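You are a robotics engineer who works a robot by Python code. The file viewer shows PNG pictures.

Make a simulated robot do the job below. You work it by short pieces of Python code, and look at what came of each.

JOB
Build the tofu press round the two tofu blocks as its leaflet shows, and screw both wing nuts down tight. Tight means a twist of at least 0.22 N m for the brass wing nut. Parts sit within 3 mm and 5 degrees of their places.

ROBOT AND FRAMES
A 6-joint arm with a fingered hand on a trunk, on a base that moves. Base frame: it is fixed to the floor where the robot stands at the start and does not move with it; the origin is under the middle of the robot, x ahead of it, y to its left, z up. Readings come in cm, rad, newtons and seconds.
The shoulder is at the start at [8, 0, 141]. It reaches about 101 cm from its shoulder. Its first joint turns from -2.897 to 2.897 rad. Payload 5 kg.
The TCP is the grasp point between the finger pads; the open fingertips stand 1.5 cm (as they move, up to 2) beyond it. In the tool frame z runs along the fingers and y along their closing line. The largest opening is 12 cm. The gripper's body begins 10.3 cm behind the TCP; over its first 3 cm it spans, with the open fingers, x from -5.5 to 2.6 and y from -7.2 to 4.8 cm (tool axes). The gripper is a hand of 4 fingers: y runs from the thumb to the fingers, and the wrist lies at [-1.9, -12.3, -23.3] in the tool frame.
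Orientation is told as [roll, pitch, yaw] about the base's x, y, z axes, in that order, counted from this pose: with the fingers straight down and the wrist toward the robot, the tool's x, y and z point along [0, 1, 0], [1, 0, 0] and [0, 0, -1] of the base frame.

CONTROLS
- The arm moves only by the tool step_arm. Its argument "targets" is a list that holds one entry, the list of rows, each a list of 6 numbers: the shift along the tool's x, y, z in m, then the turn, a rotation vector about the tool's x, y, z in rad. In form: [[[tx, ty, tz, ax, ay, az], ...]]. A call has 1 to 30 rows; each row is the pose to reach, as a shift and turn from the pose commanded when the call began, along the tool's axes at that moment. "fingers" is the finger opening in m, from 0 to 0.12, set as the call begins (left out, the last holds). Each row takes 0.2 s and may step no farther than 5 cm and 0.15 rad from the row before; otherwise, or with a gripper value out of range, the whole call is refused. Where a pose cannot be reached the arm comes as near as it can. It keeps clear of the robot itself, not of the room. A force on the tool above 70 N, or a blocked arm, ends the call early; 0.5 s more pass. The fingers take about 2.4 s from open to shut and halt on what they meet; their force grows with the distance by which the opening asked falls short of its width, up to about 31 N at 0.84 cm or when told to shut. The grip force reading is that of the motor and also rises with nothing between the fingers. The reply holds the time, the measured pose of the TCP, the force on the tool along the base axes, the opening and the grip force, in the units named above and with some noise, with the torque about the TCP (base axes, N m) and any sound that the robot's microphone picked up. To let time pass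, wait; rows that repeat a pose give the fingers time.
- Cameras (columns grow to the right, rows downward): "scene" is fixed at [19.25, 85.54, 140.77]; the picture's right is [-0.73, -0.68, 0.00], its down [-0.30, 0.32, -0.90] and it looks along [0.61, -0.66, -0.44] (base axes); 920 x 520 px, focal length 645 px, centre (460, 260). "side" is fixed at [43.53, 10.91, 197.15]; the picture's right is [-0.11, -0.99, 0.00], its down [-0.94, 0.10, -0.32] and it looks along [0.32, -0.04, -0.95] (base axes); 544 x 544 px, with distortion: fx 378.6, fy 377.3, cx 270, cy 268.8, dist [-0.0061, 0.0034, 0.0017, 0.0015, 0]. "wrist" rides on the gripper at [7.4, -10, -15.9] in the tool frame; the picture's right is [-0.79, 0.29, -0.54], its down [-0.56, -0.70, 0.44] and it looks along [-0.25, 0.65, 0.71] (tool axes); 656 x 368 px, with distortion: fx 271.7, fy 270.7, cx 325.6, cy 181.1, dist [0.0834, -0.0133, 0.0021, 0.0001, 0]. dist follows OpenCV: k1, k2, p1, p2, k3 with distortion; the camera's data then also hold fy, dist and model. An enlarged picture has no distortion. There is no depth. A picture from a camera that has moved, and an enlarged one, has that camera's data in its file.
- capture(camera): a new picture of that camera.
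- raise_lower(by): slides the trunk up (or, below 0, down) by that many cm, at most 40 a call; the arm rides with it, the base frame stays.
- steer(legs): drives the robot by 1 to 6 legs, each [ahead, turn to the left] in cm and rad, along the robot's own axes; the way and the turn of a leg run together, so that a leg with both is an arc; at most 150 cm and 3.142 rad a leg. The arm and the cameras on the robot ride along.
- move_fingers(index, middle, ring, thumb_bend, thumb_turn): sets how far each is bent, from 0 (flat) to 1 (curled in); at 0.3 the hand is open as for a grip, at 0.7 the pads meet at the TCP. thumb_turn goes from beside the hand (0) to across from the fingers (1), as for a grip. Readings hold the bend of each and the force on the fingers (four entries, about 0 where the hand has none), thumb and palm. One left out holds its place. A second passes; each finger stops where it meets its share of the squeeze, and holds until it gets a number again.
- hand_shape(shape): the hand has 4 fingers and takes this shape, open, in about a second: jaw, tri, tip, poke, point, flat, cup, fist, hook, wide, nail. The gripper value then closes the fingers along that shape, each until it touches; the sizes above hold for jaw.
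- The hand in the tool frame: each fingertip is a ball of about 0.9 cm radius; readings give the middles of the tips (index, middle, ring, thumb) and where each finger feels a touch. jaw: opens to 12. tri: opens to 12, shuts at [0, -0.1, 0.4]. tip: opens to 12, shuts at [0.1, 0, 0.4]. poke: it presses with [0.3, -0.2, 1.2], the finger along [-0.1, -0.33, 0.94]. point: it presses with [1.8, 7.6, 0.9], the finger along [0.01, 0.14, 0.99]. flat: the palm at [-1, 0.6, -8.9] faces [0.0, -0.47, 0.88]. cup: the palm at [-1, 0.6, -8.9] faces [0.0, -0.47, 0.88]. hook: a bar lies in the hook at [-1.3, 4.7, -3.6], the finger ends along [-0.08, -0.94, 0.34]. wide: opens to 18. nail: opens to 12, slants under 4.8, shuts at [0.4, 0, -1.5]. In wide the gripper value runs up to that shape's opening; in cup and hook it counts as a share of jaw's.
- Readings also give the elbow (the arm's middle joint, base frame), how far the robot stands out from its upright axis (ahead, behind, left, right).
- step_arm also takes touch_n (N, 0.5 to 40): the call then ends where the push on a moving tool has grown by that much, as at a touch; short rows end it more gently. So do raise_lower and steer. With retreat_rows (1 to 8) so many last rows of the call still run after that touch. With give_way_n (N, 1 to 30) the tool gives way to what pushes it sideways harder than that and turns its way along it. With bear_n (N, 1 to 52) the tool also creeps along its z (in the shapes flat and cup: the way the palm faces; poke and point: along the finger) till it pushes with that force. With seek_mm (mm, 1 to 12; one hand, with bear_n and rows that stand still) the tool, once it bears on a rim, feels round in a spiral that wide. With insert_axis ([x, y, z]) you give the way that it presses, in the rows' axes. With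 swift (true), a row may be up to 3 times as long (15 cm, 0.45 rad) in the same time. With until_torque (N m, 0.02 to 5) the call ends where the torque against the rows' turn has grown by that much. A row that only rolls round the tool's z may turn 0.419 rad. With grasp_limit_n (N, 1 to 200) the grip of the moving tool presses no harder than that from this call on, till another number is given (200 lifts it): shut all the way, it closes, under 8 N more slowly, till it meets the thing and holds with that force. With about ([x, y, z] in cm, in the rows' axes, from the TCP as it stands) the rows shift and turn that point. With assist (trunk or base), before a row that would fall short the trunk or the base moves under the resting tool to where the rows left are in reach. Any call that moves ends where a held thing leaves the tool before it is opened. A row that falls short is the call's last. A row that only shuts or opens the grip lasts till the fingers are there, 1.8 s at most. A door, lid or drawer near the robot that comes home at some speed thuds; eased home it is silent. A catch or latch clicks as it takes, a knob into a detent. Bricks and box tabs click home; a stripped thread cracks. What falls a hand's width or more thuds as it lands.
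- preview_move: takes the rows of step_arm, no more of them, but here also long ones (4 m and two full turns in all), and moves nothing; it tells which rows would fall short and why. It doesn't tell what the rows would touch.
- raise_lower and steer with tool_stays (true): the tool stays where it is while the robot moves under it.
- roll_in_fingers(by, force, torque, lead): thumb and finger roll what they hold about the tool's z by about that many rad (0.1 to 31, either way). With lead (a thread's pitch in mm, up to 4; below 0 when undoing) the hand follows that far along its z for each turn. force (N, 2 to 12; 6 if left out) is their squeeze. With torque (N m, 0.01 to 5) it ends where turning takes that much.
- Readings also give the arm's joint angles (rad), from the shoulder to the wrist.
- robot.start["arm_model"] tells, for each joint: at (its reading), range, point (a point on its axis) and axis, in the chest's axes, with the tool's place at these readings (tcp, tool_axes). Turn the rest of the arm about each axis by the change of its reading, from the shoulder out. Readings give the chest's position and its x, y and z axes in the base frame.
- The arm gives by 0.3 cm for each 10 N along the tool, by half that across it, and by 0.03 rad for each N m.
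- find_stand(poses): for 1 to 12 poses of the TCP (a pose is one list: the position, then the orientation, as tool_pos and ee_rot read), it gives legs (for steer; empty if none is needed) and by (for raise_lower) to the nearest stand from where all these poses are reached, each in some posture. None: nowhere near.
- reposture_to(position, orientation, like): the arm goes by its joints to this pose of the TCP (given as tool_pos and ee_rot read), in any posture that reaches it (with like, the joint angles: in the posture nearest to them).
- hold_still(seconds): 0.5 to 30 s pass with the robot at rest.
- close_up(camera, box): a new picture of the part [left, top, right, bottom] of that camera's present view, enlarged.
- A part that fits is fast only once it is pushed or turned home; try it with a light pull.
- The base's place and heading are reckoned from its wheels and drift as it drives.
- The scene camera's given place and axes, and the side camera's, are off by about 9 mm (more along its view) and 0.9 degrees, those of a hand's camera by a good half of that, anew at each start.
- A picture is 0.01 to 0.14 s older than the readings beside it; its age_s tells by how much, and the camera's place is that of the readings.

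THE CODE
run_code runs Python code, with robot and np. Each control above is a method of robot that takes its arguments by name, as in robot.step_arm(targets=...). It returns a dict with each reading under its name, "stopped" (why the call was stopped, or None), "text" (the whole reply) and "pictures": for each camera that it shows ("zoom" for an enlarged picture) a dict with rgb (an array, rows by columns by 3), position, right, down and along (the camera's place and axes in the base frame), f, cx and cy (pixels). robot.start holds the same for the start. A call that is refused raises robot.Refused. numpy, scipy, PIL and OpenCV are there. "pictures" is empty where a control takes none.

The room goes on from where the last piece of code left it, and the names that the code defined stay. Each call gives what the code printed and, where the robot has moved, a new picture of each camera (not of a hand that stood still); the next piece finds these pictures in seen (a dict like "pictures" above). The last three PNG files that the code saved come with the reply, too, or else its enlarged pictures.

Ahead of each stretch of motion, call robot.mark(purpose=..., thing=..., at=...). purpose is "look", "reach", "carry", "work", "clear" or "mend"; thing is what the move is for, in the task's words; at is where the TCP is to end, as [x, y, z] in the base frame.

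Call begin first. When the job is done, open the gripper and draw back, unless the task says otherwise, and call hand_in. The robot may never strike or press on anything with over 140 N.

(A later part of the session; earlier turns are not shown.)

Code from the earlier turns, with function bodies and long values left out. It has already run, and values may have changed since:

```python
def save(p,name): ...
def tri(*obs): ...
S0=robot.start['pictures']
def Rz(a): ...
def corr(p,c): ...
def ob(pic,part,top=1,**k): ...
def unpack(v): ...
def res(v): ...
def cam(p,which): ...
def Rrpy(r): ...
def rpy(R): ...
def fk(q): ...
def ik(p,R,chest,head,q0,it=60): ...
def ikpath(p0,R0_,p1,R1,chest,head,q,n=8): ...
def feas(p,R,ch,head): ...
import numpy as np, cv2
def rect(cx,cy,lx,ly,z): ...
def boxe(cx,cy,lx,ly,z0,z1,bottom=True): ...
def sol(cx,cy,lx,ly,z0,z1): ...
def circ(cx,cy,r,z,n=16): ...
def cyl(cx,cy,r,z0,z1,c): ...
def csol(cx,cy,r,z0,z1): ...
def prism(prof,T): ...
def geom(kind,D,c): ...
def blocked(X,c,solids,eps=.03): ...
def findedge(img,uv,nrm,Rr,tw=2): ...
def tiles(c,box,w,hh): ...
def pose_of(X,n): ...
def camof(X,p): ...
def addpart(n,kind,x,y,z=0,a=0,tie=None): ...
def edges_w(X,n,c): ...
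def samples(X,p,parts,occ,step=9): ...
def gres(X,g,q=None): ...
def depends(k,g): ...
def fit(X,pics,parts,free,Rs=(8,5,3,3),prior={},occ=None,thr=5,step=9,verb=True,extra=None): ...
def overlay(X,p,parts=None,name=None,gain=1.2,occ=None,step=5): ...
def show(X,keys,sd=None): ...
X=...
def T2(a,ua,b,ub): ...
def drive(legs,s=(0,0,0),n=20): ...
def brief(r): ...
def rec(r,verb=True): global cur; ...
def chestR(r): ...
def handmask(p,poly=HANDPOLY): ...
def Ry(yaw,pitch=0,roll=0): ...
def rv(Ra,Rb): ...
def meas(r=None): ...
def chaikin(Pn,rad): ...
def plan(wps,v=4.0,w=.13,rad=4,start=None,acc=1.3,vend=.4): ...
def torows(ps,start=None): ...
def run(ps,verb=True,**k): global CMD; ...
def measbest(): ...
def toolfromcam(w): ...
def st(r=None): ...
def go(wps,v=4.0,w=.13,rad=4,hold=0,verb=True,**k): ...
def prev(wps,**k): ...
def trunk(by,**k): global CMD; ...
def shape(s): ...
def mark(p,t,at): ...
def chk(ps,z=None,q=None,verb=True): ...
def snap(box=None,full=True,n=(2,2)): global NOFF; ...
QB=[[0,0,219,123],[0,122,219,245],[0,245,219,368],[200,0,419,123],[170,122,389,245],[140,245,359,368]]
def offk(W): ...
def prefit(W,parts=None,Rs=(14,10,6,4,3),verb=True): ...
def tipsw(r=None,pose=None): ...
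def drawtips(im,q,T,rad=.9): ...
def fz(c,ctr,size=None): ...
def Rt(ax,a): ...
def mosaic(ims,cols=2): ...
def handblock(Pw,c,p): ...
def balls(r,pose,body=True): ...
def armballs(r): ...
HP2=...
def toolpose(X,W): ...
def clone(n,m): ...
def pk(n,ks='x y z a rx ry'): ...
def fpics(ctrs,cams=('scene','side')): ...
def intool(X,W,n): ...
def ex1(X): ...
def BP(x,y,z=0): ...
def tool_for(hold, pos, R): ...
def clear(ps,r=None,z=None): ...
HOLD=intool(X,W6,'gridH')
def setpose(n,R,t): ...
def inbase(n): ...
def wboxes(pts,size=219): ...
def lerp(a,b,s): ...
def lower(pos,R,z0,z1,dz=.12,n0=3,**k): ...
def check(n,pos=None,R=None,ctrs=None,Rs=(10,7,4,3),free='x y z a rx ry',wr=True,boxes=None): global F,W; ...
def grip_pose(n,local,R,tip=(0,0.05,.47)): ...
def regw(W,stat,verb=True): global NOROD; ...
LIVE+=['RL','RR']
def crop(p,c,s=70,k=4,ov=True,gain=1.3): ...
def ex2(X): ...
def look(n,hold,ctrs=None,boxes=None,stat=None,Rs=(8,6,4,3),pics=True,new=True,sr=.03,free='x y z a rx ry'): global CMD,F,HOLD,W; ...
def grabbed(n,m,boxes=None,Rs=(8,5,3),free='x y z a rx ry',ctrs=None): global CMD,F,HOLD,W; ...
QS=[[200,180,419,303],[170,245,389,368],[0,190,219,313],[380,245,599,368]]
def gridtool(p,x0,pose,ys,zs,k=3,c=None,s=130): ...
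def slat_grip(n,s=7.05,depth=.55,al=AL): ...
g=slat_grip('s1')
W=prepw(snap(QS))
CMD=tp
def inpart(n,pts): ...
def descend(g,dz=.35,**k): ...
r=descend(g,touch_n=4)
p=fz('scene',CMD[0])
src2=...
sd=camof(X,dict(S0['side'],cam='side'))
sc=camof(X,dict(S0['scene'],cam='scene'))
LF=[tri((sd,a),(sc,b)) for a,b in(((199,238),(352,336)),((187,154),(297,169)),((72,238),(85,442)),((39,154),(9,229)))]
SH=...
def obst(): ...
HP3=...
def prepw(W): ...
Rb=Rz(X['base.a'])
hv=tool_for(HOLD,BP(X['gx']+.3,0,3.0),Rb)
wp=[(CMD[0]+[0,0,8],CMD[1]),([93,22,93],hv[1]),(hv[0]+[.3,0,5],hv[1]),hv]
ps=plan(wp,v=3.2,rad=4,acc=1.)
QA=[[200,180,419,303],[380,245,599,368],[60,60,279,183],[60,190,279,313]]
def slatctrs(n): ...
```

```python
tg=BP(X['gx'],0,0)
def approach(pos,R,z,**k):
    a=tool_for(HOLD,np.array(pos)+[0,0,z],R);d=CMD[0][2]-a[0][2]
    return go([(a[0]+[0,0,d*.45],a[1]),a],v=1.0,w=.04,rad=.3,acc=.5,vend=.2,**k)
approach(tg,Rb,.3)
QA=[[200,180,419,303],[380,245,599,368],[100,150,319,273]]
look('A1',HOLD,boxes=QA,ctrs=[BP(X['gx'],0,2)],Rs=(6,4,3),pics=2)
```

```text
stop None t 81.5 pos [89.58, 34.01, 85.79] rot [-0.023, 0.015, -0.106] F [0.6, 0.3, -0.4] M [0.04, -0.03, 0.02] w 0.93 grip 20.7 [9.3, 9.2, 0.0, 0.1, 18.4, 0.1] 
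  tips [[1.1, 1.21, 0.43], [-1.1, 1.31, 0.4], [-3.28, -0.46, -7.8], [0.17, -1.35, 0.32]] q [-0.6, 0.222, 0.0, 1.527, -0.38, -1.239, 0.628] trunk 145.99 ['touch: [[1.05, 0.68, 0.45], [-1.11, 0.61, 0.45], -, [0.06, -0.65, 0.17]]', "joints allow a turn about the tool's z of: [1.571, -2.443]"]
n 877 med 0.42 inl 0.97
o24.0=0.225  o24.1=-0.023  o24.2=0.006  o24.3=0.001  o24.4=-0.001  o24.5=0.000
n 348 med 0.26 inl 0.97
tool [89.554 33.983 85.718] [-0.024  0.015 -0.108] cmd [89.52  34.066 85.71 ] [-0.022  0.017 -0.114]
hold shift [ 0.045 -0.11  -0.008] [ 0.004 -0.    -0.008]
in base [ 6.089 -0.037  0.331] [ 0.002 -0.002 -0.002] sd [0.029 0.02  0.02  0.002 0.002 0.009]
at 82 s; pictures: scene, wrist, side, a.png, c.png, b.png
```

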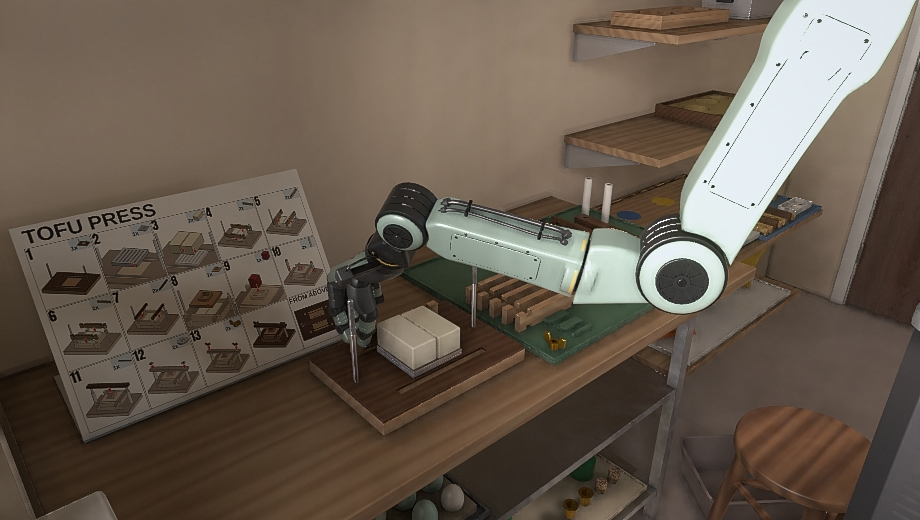

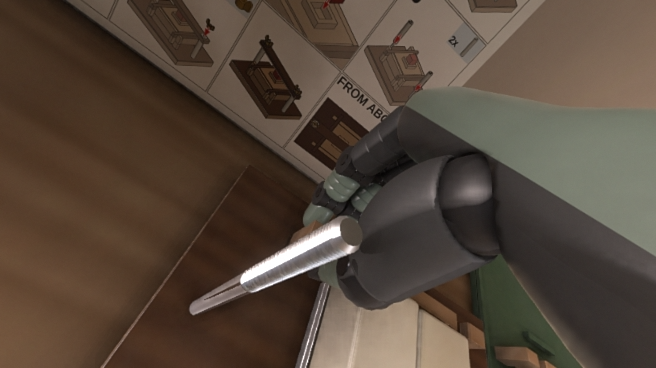

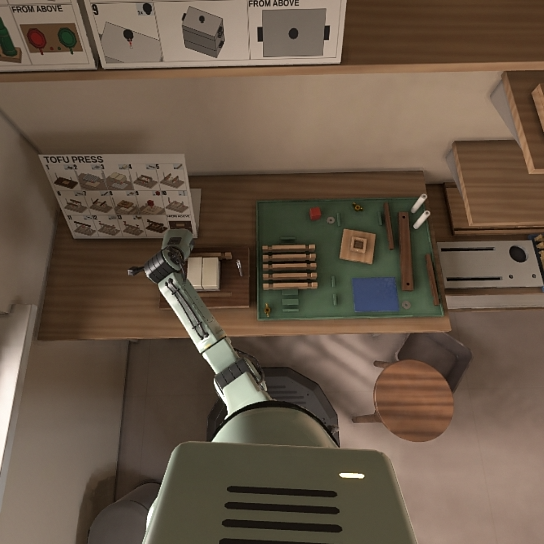

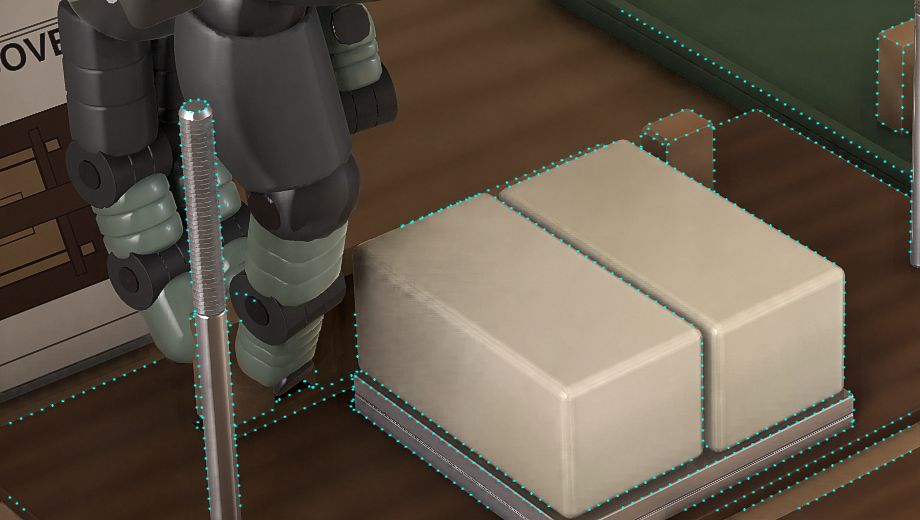

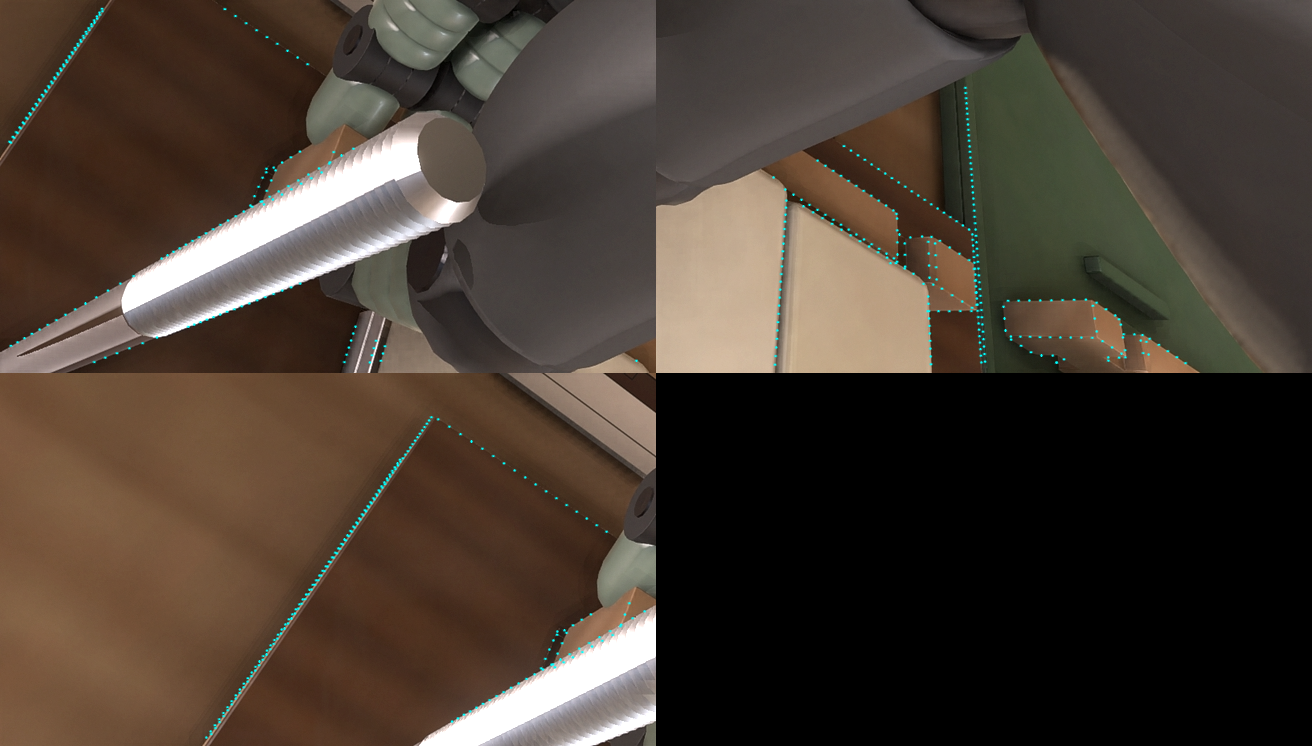

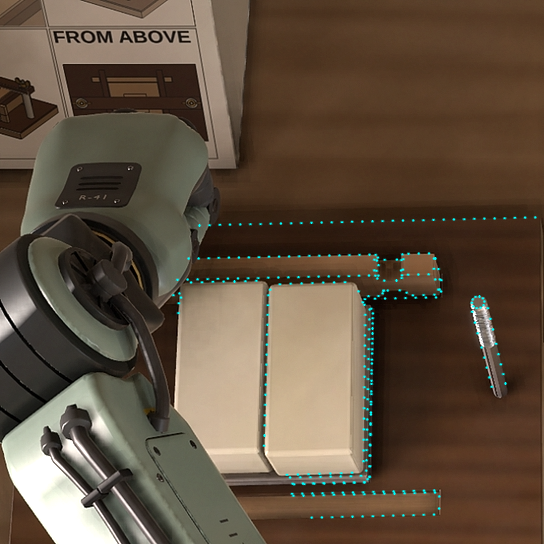

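```python
r=lower(tg,Rb,.2,-.75,dz=.1,n0=2,touch_n=3)
look('A1',HOLD,boxes=QA,ctrs=[BP(X['gx'],0,2)],Rs=(8,5,4,3),pics=2)
```

```text
stop stopped in row 11: the force on the tool changed by as much as was asked; the commanded pose now lies on the row's line, as far along as the tool got t 84.3 pos [89.6, 34.17, 85.09] rot [-0.023, 0.015, -0.104] F [0.7, 0.7, -0.4] M [0.04, -0.03, 0.08] w 0.87 grip 20.2 [9.1, 9.1, 0.0, 0.0, 18.0, 0.0] 
  tips [[1.1, 1.21, 0.43], [-1.21, 1.22, 0.45], [-3.28, -0.46, -7.8], [0.07, -1.3, 0.33]] q [-0.6, 0.222, 0.0, 1.504, -0.382, -1.22, 0.635] trunk 145.98 ['touch: [[1.14, 0.58, 0.49], [-1.2, 0.66, 0.39], -, [0.14, -0.61, 0.31]]', "joints allow a turn about the tool's z of: [1.571, -2.269]", "stopped in row 11: the force on the tool changed by as much as was asked; the commanded pose now lies on the row's line, as far along as the tool got"]
n 763 med 0.34 inl 0.79
o25.0=0.006  o25.1=0.033  o25.2=-0.088  o25.3=0.001  o25.4=-0.001  o25.5=-0.000
n 226 med 0.26 inl 0.97
tool [89.6   34.059 84.988] [-0.023  0.013 -0.107] cmd [89.594 34.026 85.076] [-0.024  0.013 -0.106]
hold shift [-0.005 -0.048 -0.04 ] [ 0.005 -0.012 -0.001]
in base [ 6.098  0.042 -0.366] [ 0.008 -0.017 -0.001] sd [0.043 0.029 0.031 0.003 0.003 0.015]
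at 84 s; pictures: scene, wrist, side, a.png, c.png, b.png
```

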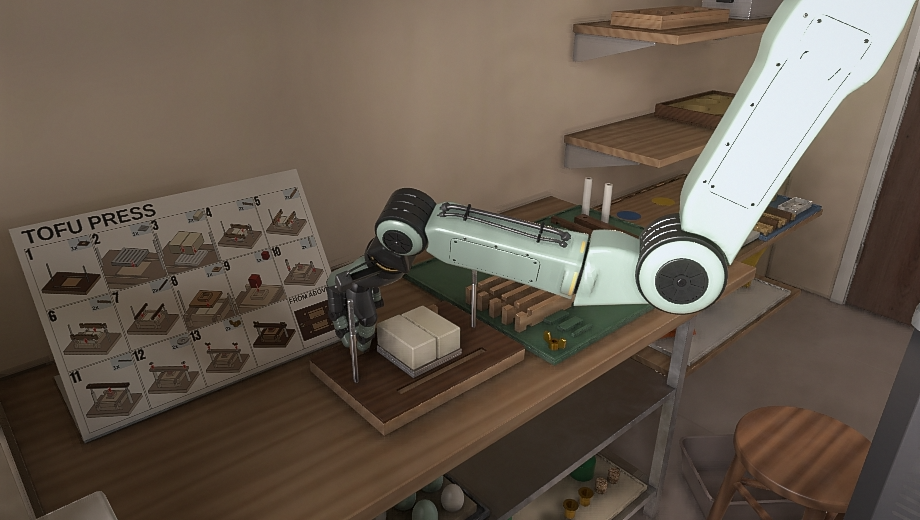

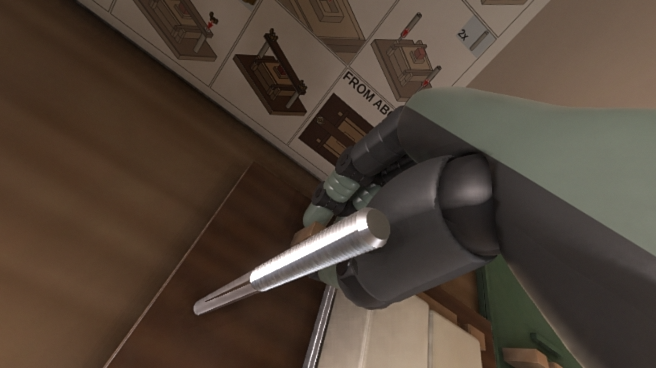

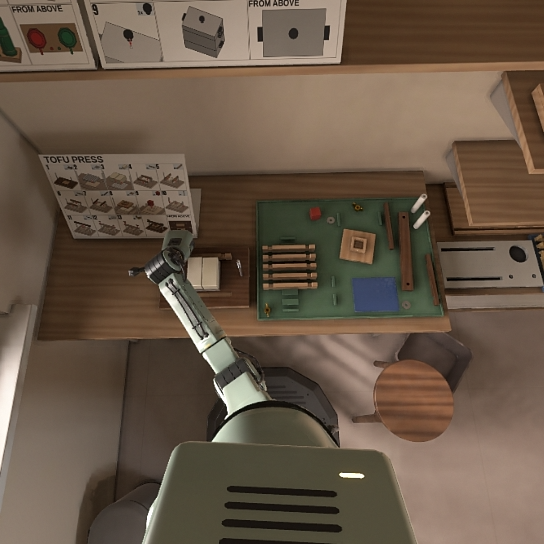

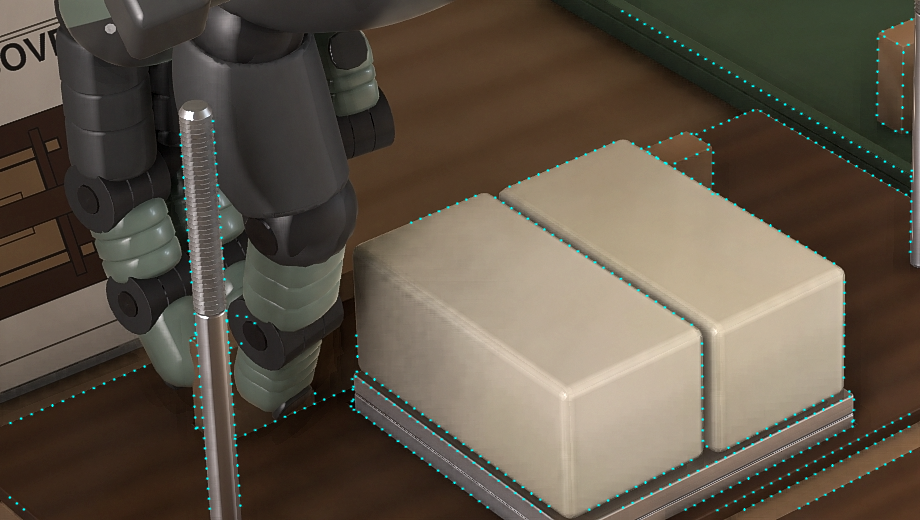

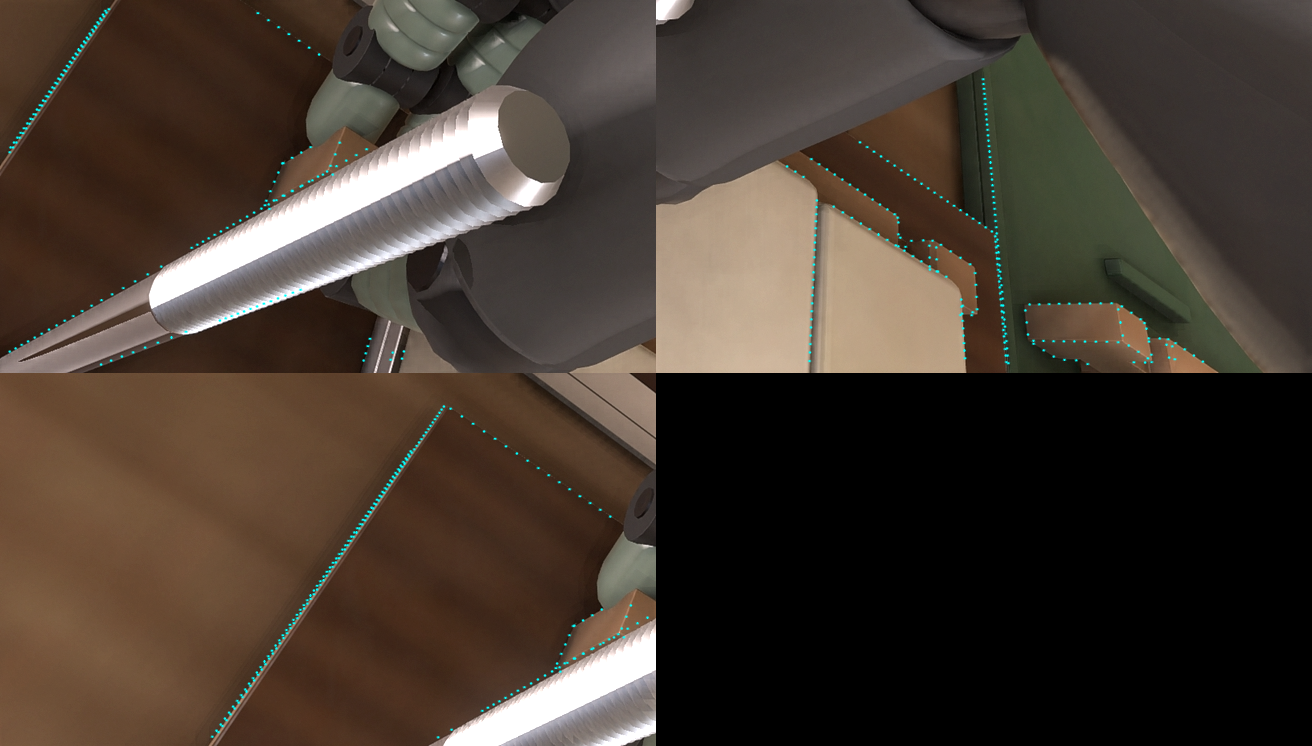

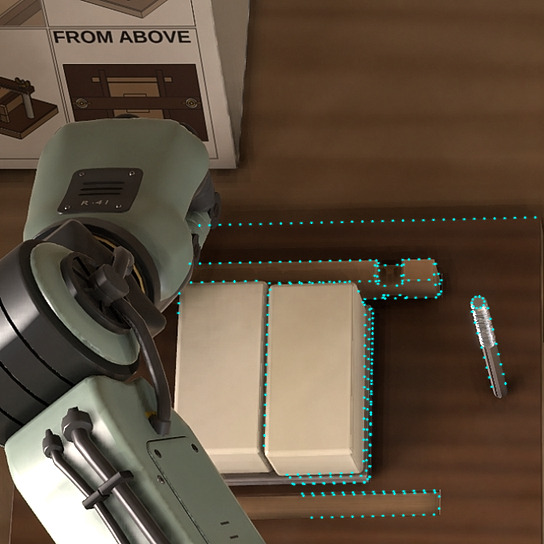

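```python
mark('clear','wall slat',CMD[0]+[0,0,4])
run([CMD],fingers=.018,verb=False)
g=slat_grip('s2');hvp=(g[0]+[0,0,1.7],g[1])
wp=[(CMD[0]+[0,0,8],CMD[1]),([93,18,93],g[1]),(g[0]+[0,0,8],g[1]),hvp]
ps=plan(wp,rad=4);e,_=chk(ps);clear(ps);clear([g])
def hovercheck(n):
    global W,CMD,F
    W=prepw(snap(QS));F=fpics([pose_of(X,n)[1]+[0,2,2]]);regw(W,[m for m in LIVE if m!='tray'])
    t0=pose_of(X,n)[1];a0=X[n+'.a'];fit(X,W[1:]+F,[n],pk(n,'x y a'),Rs=(6,4,3),step=6);print('slat moved',pose_of(X,n)[1]-t0,X[n+'.a']-a0)
    tp=toolpose(X,W);print('tool',tp[0],rpy(tp[1]),'cmd',CMD[0],rpy(CMD[1]));CMD=tp;print(inpart(n,tipsw(pose=CMD)))
mark('reach','wall slat',g[0])
run(ps[:5],verb=False);run(ps[5:],fingers=.015)
check('A1',BP(X['gx'],0,-.4),Rb,wr=False,Rs=(5,3,3))
hovercheck('s2')
```

```text
rows 14 maxerr 0.01 qmin [-0.6   0.19  1.53 -0.38 -1.5  -0.03] qmax [ 0.03  0.29  1.73  0.02 -1.24  0.63] maxdq 0.09 elbow low [ 48.  10. 107.] elbow end [ 48.  10. 107.]
clear {'RL': (1.7, 39), 'RR': (4.8, 34)}
clear {'RR': (3.1, 58)}
stop None t 89.6 pos [89.84, 6.74, 85.45] rot [-0.002, 0.175, -0.103] F [0.1, 0.8, 0.4] M [0.02, -0.02, 0.01] w 1.25 grip 0.1 [0.0, 0.1, 0.0, 0.1, 0.0, 0.0] 
  tips [[1.18, 1.62, 0.49], [-1.21, 1.65, 0.51], [-3.27, -0.72, -6.46], [-0.02, -1.71, 0.4]] q [0.026, 0.195, 0.0, 1.6, 0.01, -1.326, -0.028] trunk 145.95 ["joints allow a turn about the tool's z of: [2.094, -1.745]"]
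n 273 med 0.2 inl 0.92
A1 in base [ 6.128  0.043 -0.414] [ 0.001 -0.01  -0.001] sd [0.037 0.017 0.018 0.003 0.003 0.012]
n 1410 med 0.21 inl 0.95
o26.0=0.009  o26.1=-0.074  o26.2=0.004  o26.3=-0.000  o26.4=-0.001  o26.5=-0.000
n 468 med 0.28 inl 0.99
slat moved [-0.003 -0.003  0.   ] 0.00019995054564669879
tool [89.783  6.702 85.434] [-0.002  0.178 -0.102] cmd [89.957  6.757 85.346] [-0.     0.17  -0.095]
[[ 1.438  8.19   3.68 ]
 [ 1.447  5.799  3.661]
 [ 0.334  3.765 10.945]
 [-1.832  7.014  4.361]]
at 90 s; pictures: scene, wrist, side, a.png, b.png
```

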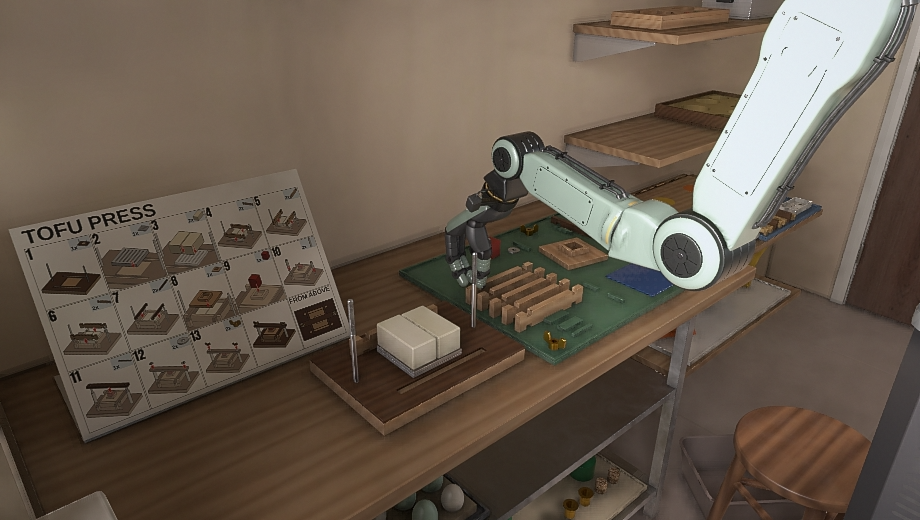

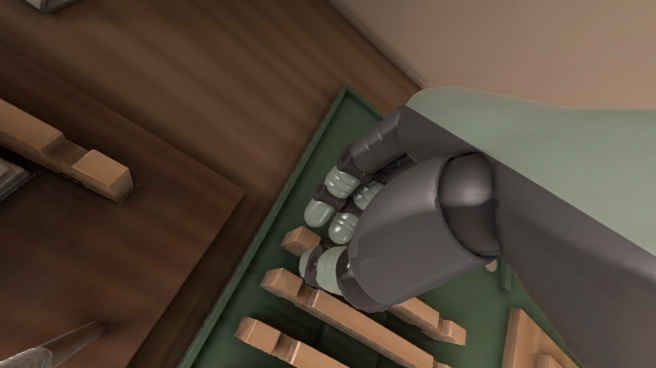

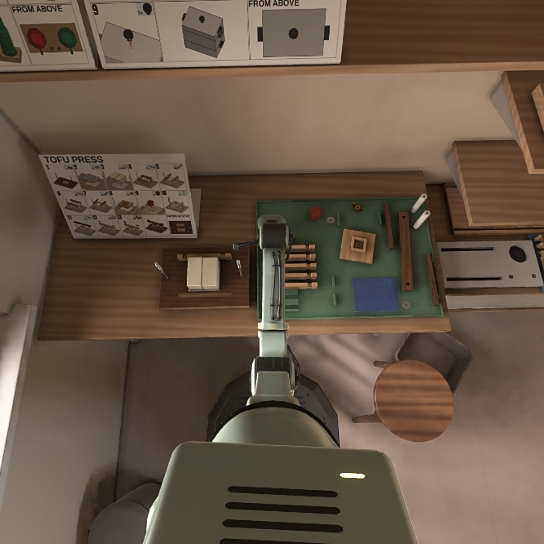

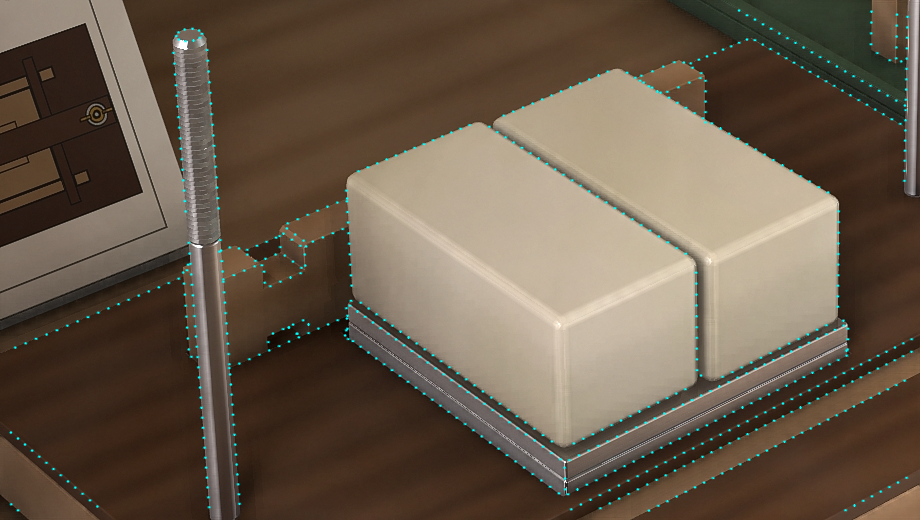

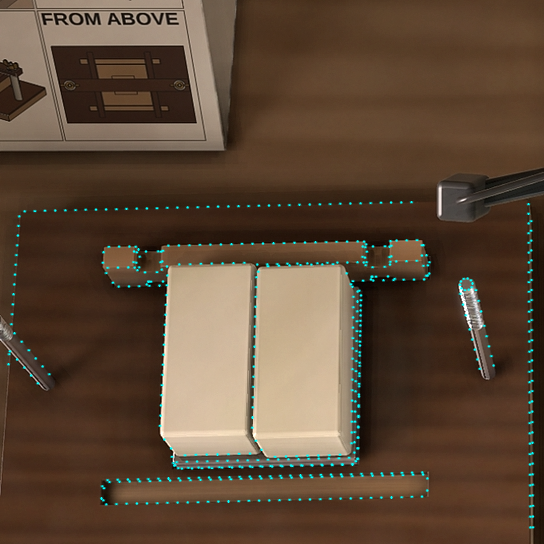

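```python
def pick_slat(n,m,s=7.1,depth=.55):
    global HOLD
    g=slat_grip(n,s,depth);mark('reach','wall slat',g[0])
    r=descend(g,touch_n=4,verb=False)
    if r['stopped']:st();return False
    run([g]*2,fingers=0,grasp_limit_n=20)
    X[n+'.ry']=.12
    grabbed(n,m,boxes=QS,ctrs=[pose_of(X,n)[1]+[0,2,2]],Rs=(8,6,4,3))
    save(overlay(X,F[0],step=10),'a.png');save(mosaic([overlay(X,p,step=10) for p in W[1:]]),'c.png');return True
if pick_slat('s2','A2',7.12):
    hv=tool_for(HOLD,BP(-X['gx']-.4,.3,3.0),Rb);print(hv[0],rpy(hv[1]))
    wp=[(CMD[0]+[0,-1,12],CMD[1]),([86,9,102],hv[1]),(np.r_[hv[0][:2]+[0,-3],102],hv[1]),(hv[0]+[0,0,5],hv[1]),hv]
    ps=plan(wp,v=3.2,rad=4);e,_=chk(ps);clear(ps);clear([tool_for(HOLD,BP(-X['gx'],0,-.4),Rb)])
```

```text
stop None t 92.4 pos [90.13, 6.8, 83.7] rot [0.0, 0.162, -0.093] F [-0.1, 0.1, -0.6] M [-0.04, -0.01, -0.01] w 0.76 grip 19.8 [9.5, 9.4, 0.0, 0.0, 18.9, 0.0] 
  tips [[1.12, 1.29, 0.52], [-1.12, 1.3, 0.47], [-3.32, -0.81, -7.26], [-0.04, -1.26, 0.25]] q [0.026, 0.19, 0.0, 1.555, 0.016, -1.262, -0.037] trunk 145.95 ['mean force: [0.05, 0.15, 0.03]', 'touch: [[1.11, 0.67, 0.46], [-1.08, 0.66, 0.49], -, [-0.02, -0.46, 0.32]]', "joints allow a turn about the tool's z of: [2.094, -1.745]"]
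n 1024 med 0.19 inl 0.96
o27.0=0.083  o27.1=0.052  o27.2=0.069  o27.3=0.001  o27.4=-0.000  o27.5=0.001
n 450 med 0.39 inl 0.97
moved [-0.099  0.007  0.11 ] 0.009 0.016 0.162 tool [89.996  6.811 83.69 ] [-0.001  0.165 -0.093] cmd [89.959  6.824 83.646] [-0.     0.17  -0.095]
hold [-7.149  0.194  2.611]
[76.959 35.616 88.499] [-0.002  0.003 -0.103]
rows 21 maxerr 0.01 qmin [-0.8  -0.02  1.59 -0.45 -1.75 -0.05] qmax [ 0.04  0.23  2.26  0.02 -1.3   0.76] maxdq 0.12 elbow low [ 39.  13. 105.] elbow end [ 39.  13. 105.]
clear {'RR': (4.0, 30), 'RL': (2.2, 9)}
clear {'RL': (2.0, 9)}
at 92 s; pictures: scene, wrist, side, a.png, c.png
```

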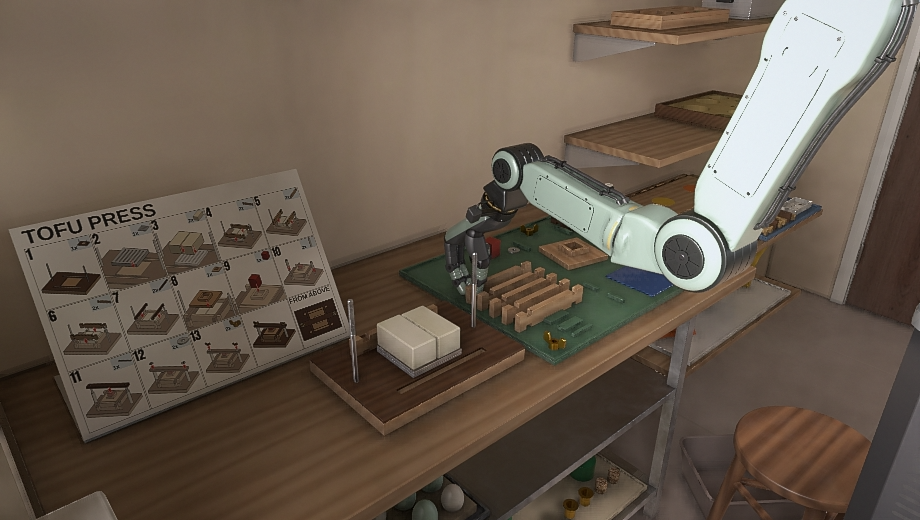

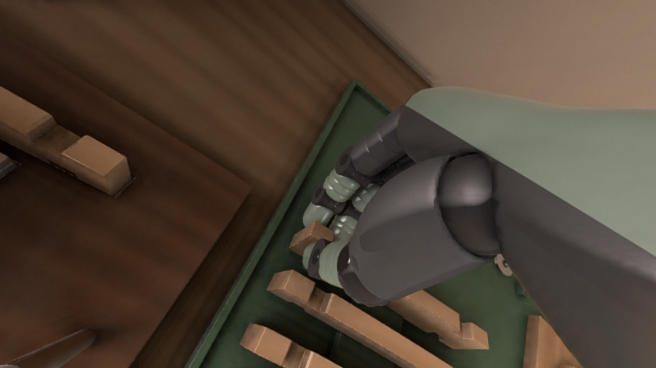

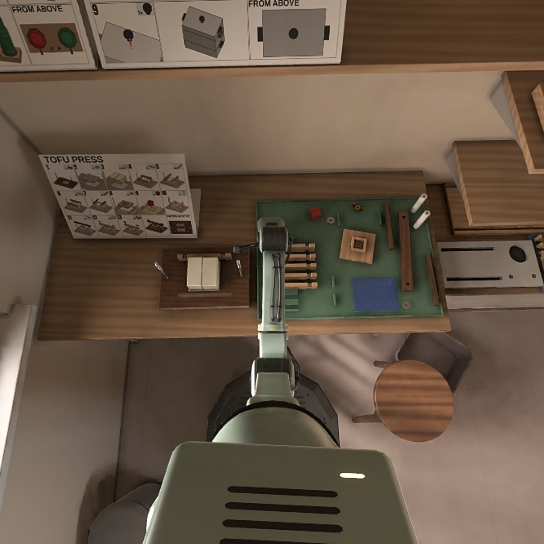

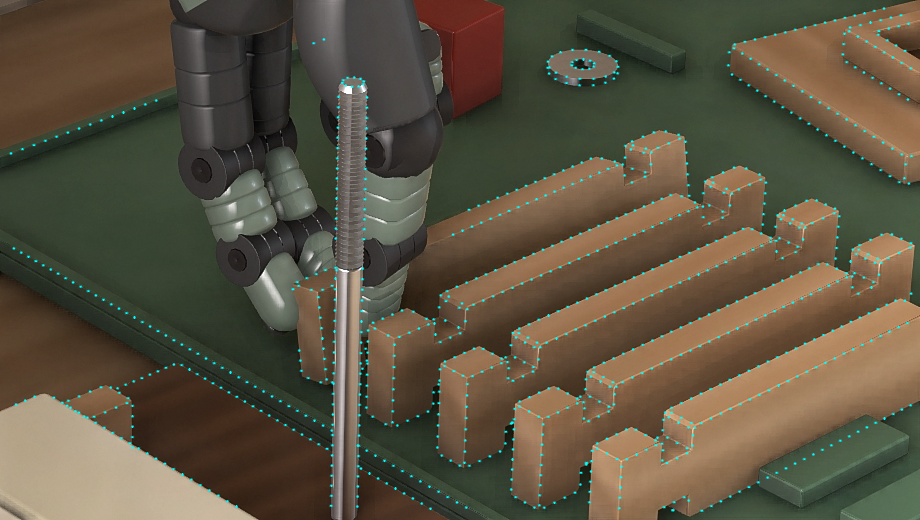

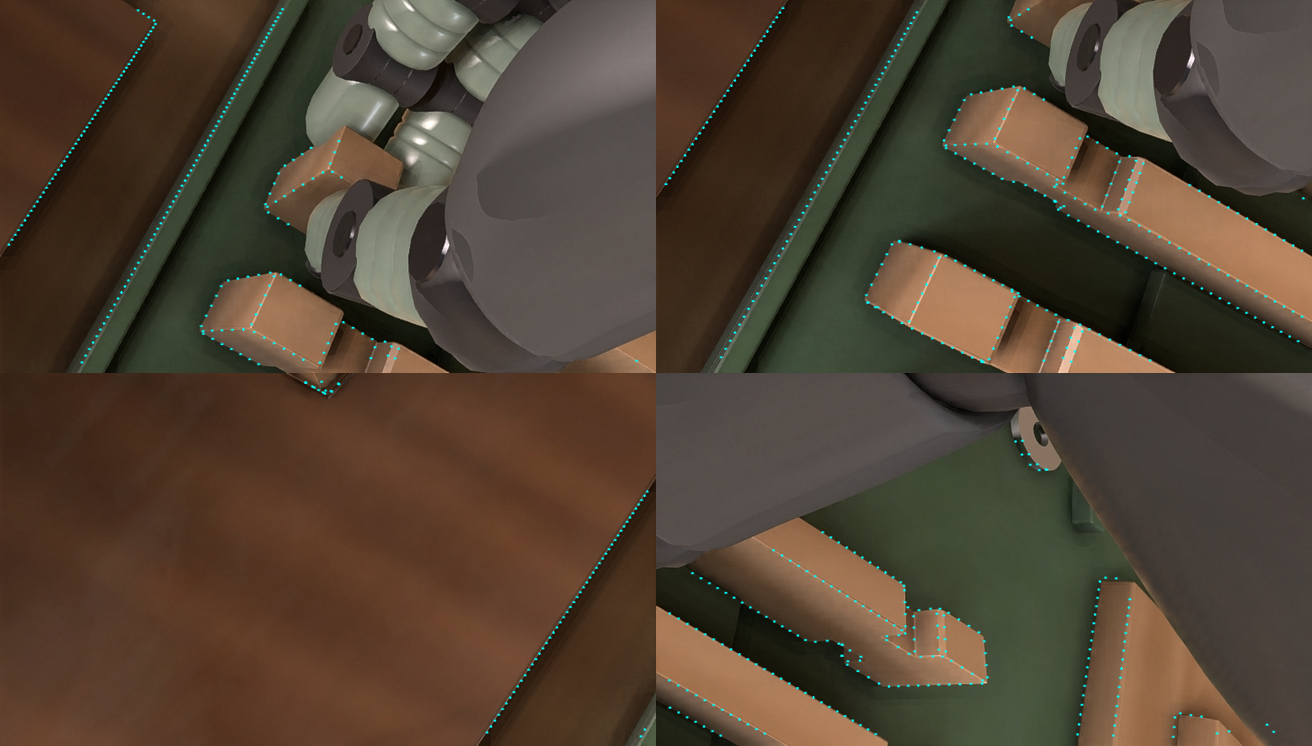

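```python
hv=tool_for(HOLD,BP(-X['gx']-.3,.25,2.0),Rb@Rt(0,-.015))
wp=[(CMD[0]+[0,-1,12],CMD[1]),([86,9,102],hv[1]),(np.r_[hv[0][:2]+[0,-3],102],hv[1]),(hv[0]+[0,0,6],hv[1]),hv]
ps=plan(wp,v=3.4,rad=5,acc=1.);e,_=chk(ps);clear(ps)
tg=BP(-X['gx'],0,0);mark('carry','wall slat',tool_for(HOLD,tg-[0,0,.4],Rb)[0])
run(ps)
QA=[[200,180,419,303],[380,245,599,368],[100,150,319,273],[180,60,399,183]]
look('A2',HOLD,boxes=QA,ctrs=[BP(-X['gx'],0,2)],Rs=(14,10,7,4,3),pics=2)
```

```text
rows 21 maxerr 0.01 qmin [-0.8  -0.02  1.58 -0.46 -1.75 -0.05] qmax [ 0.04  0.23  2.25  0.02 -1.29  0.77] maxdq 0.13 elbow low [ 39.  14. 105.] elbow end [ 39.  14. 105.]
clear {'RR': (3.9, 30), 'RL': (1.9, 9)}
stop None t 97.0 pos [77.07, 35.58, 87.26] rot [-0.016, 0.002, -0.099] F [0.6, 0.0, -0.4] M [0.03, 0.0, 0.0] w 0.76 grip 20.1 [9.3, 8.9, 0.0, 0.0, 18.5, 0.1] 
  tips [[1.17, 1.28, 0.3], [-1.12, 1.3, 0.47], [-3.39, -0.51, -7.82], [0.12, -1.15, 0.32]] q [-0.799, -0.014, 0.0, 1.862, -0.463, -1.395, 0.768] trunk 145.95 ['touch: [[1.26, 0.74, 0.33], [-1.06, 0.7, 0.5], -, [0.11, -0.48, 0.31]]', "joints allow a turn about the tool's z of: [1.047, -2.443]"]
n 1153 med 0.24 inl 0.97
o28.0=0.156  o28.1=0.115  o28.2=0.071  o28.3=-0.001  o28.4=-0.000  o28.5=0.002
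n 691 med 0.29 inl 0.98
tool [77.058 35.626 87.415] [-0.018  0.004 -0.101] cmd [77.057 35.595 87.391] [-0.017  0.003 -0.103]
hold shift [ 0.117 -0.015  0.213] [0.036 0.005 0.004]
in base [-6.418  0.393  1.811] [0.02  0.007 0.006] sd [0.012 0.014 0.014 0.001 0.001 0.004]
at 97 s; pictures: scene, wrist, side, a.png, c.png, b.png
```

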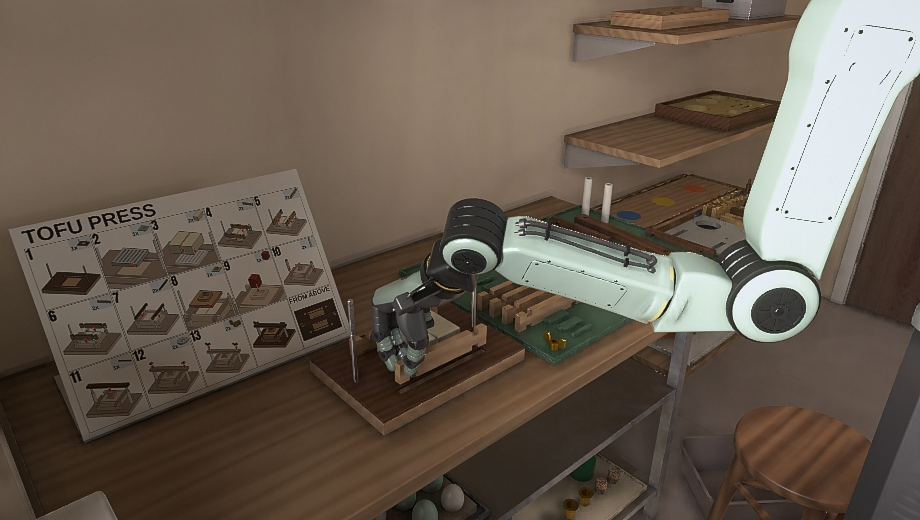

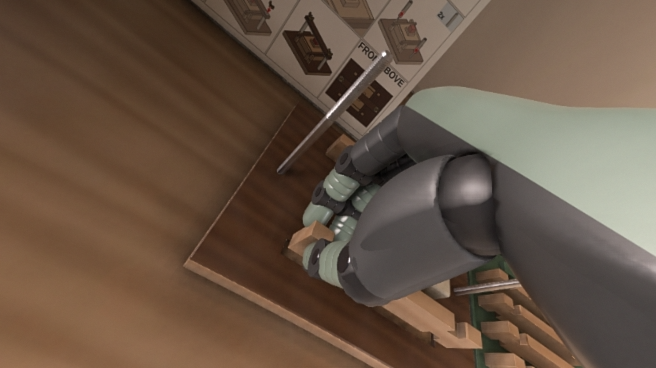

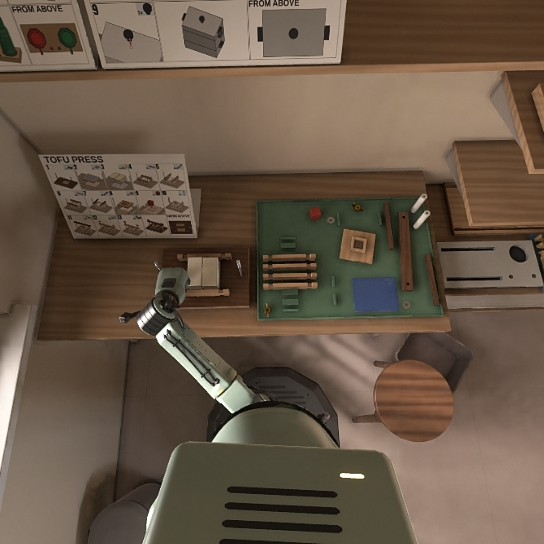

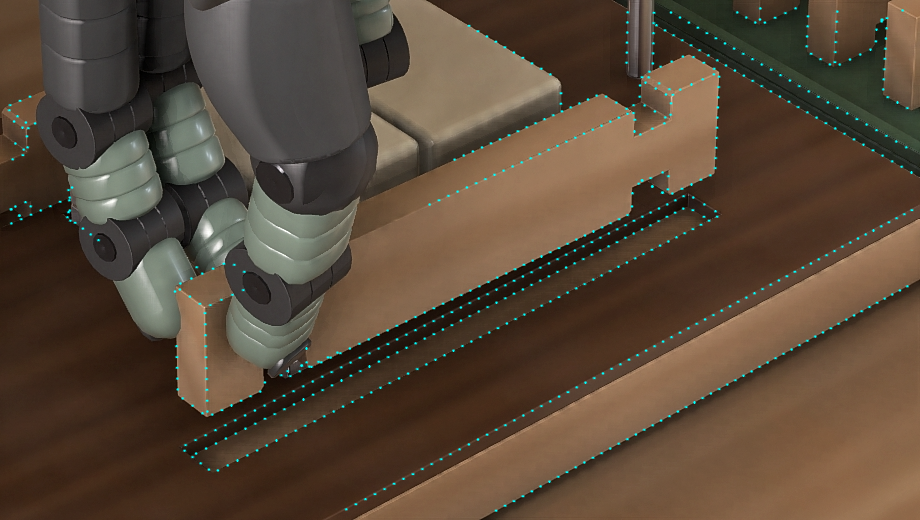

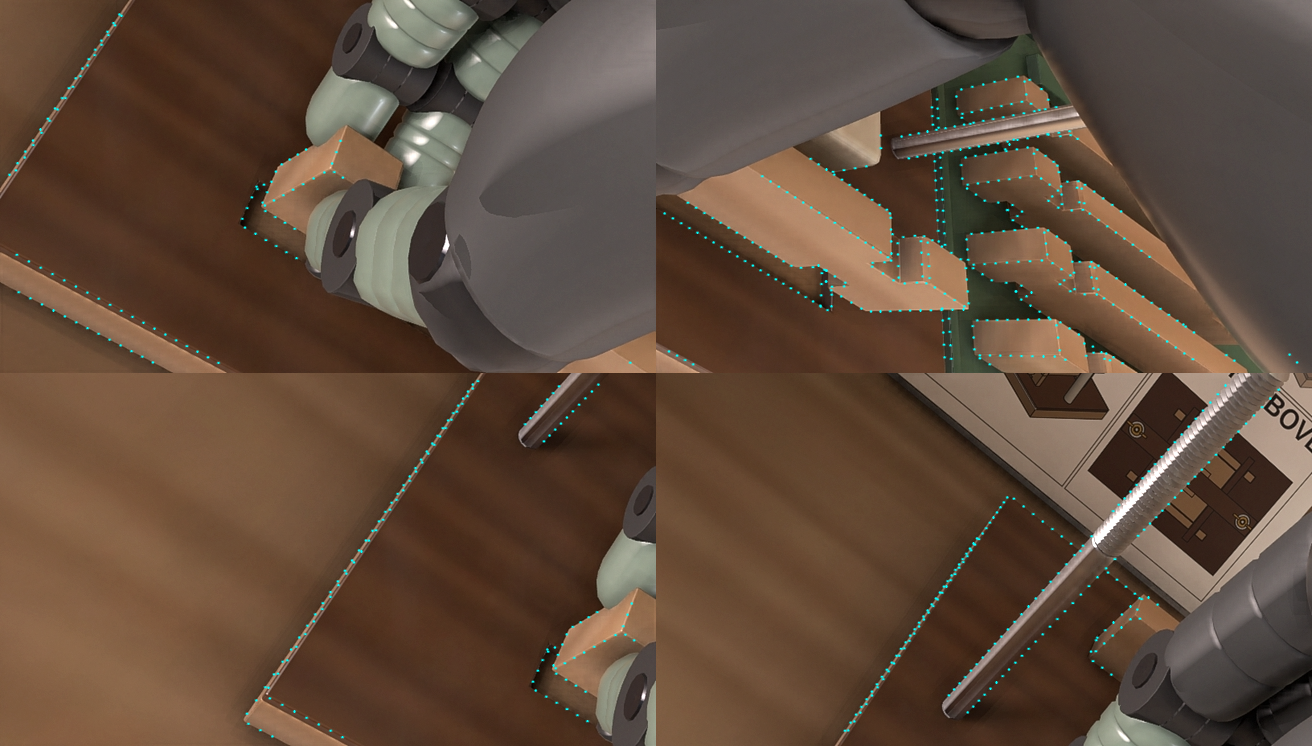

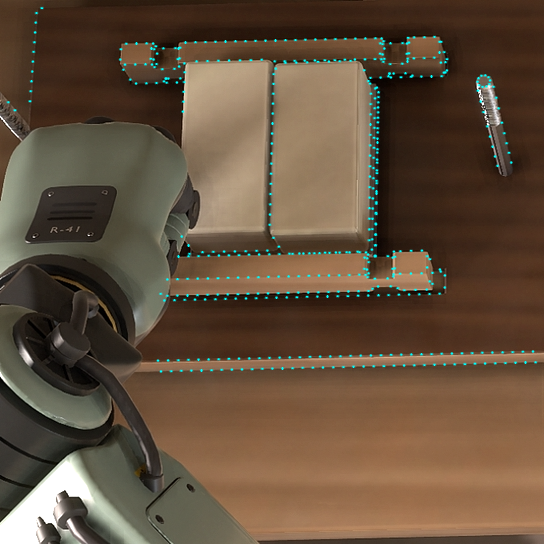

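```python
src2=src2.replace("        if KIND[n]=='rod' and NOROD:continue\n","        if KIND[n]=='rod' and NOROD:continue\n        if n=='base' and p['cam']=='wrist' and p.get('dist') is None:ok&=ei>=8\n")
open('vis2.py','w').write(src2);exec(src2)
def look(n,hold,ctrs=None,boxes=None,stat=None,Rs=(8,6,4,3),pics=True,new=True,sr=.03,free='x y z a rx ry',st_=.2):
    global CMD,HOLD,W,F
    setpose(n,CMD[1]@hold[1],CMD[0]+CMD[1]@hold[0])
    if new:W=prepw(snap(boxes or QB));F=fpics(ctrs or [pose_of(X,n)[1]])
    stat=stat or [m for m in LIVE if m!=n and m!='tray']
    regw(W,stat,False);k=offk(W)
    tp=toolpose(X,W);setpose(n,tp[1]@hold[1],tp[0]+tp[1]@hold[0])
    pr={x:(X[x],st_ if i<3 else sr) for i,x in enumerate(pk(n))}
    fit(X,W[1:]+F,[n],pk(n,free),Rs=Rs,prior=pr,step=6,verb=False);a=inbase(n)
    pr.update({x:(0,.08 if i<3 else .002) for i,x in enumerate(k)})
    sd=fit(X,W[1:]+F,stat+[n],pk(n,free)+k,Rs=(4,3,3),prior=pr,step=6)
    tp=toolpose(X,W);HOLD=intool(X,W,n);show(X,k);print('tool',tp[0],rpy(tp[1]),'cmd',CMD[0],rpy(CMD[1]));CMD=tp
    print('hold shift',HOLD[0]-hold[0],rv(hold[1],HOLD[1]));print('first',*a);print('in base',*inbase(n),'sd',np.array([sd[x] for x in pk(n,free)]))
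    Y=dict(X);sd=fit(Y,F,[n],pk(n,free),Rs=(3,3),prior=pr,step=6,verb=False);print('fixed only: d',Rz(X['base.a']).T@(pose_of(Y,n)[1]-pose_of(X,n)[1]),round(Y[n+'.a']-X[n+'.a'],4),'sd',np.array(list(sd.values())))
    if pics:
        save(overlay(X,F[0],step=10),'a.png');save(mosaic([overlay(X,p,step=10) for p in W[1:]]),'c.png')
        if pics==2:save(overlay(X,F[-1],step=10),'b.png')
look('A2',HOLD,new=False,Rs=(5,4,3))
```

```text
n 2566 med 0.27 inl 0.93
o28.0=0.144  o28.1=0.119  o28.2=0.068  o28.3=-0.001  o28.4=-0.001  o28.5=0.002
tool [77.047 35.629 87.412] [-0.018  0.003 -0.101] cmd [77.058 35.626 87.415] [-0.018  0.004 -0.101]
hold shift [ 0.004 -0.001 -0.009] [0.001 0.    0.   ]
first [-6.419  0.393  1.812] [0.02  0.007 0.006]
in base [-6.427  0.4    1.818] [0.021 0.006 0.006] sd [0.014 0.015 0.014 0.001 0.002 0.004]
fixed only: d [-0.011  0.009  0.008] -0.0005 sd [0.018 0.019 0.017 0.002 0.002 0.005]
at 97 s; pictures: a.png, c.png
```

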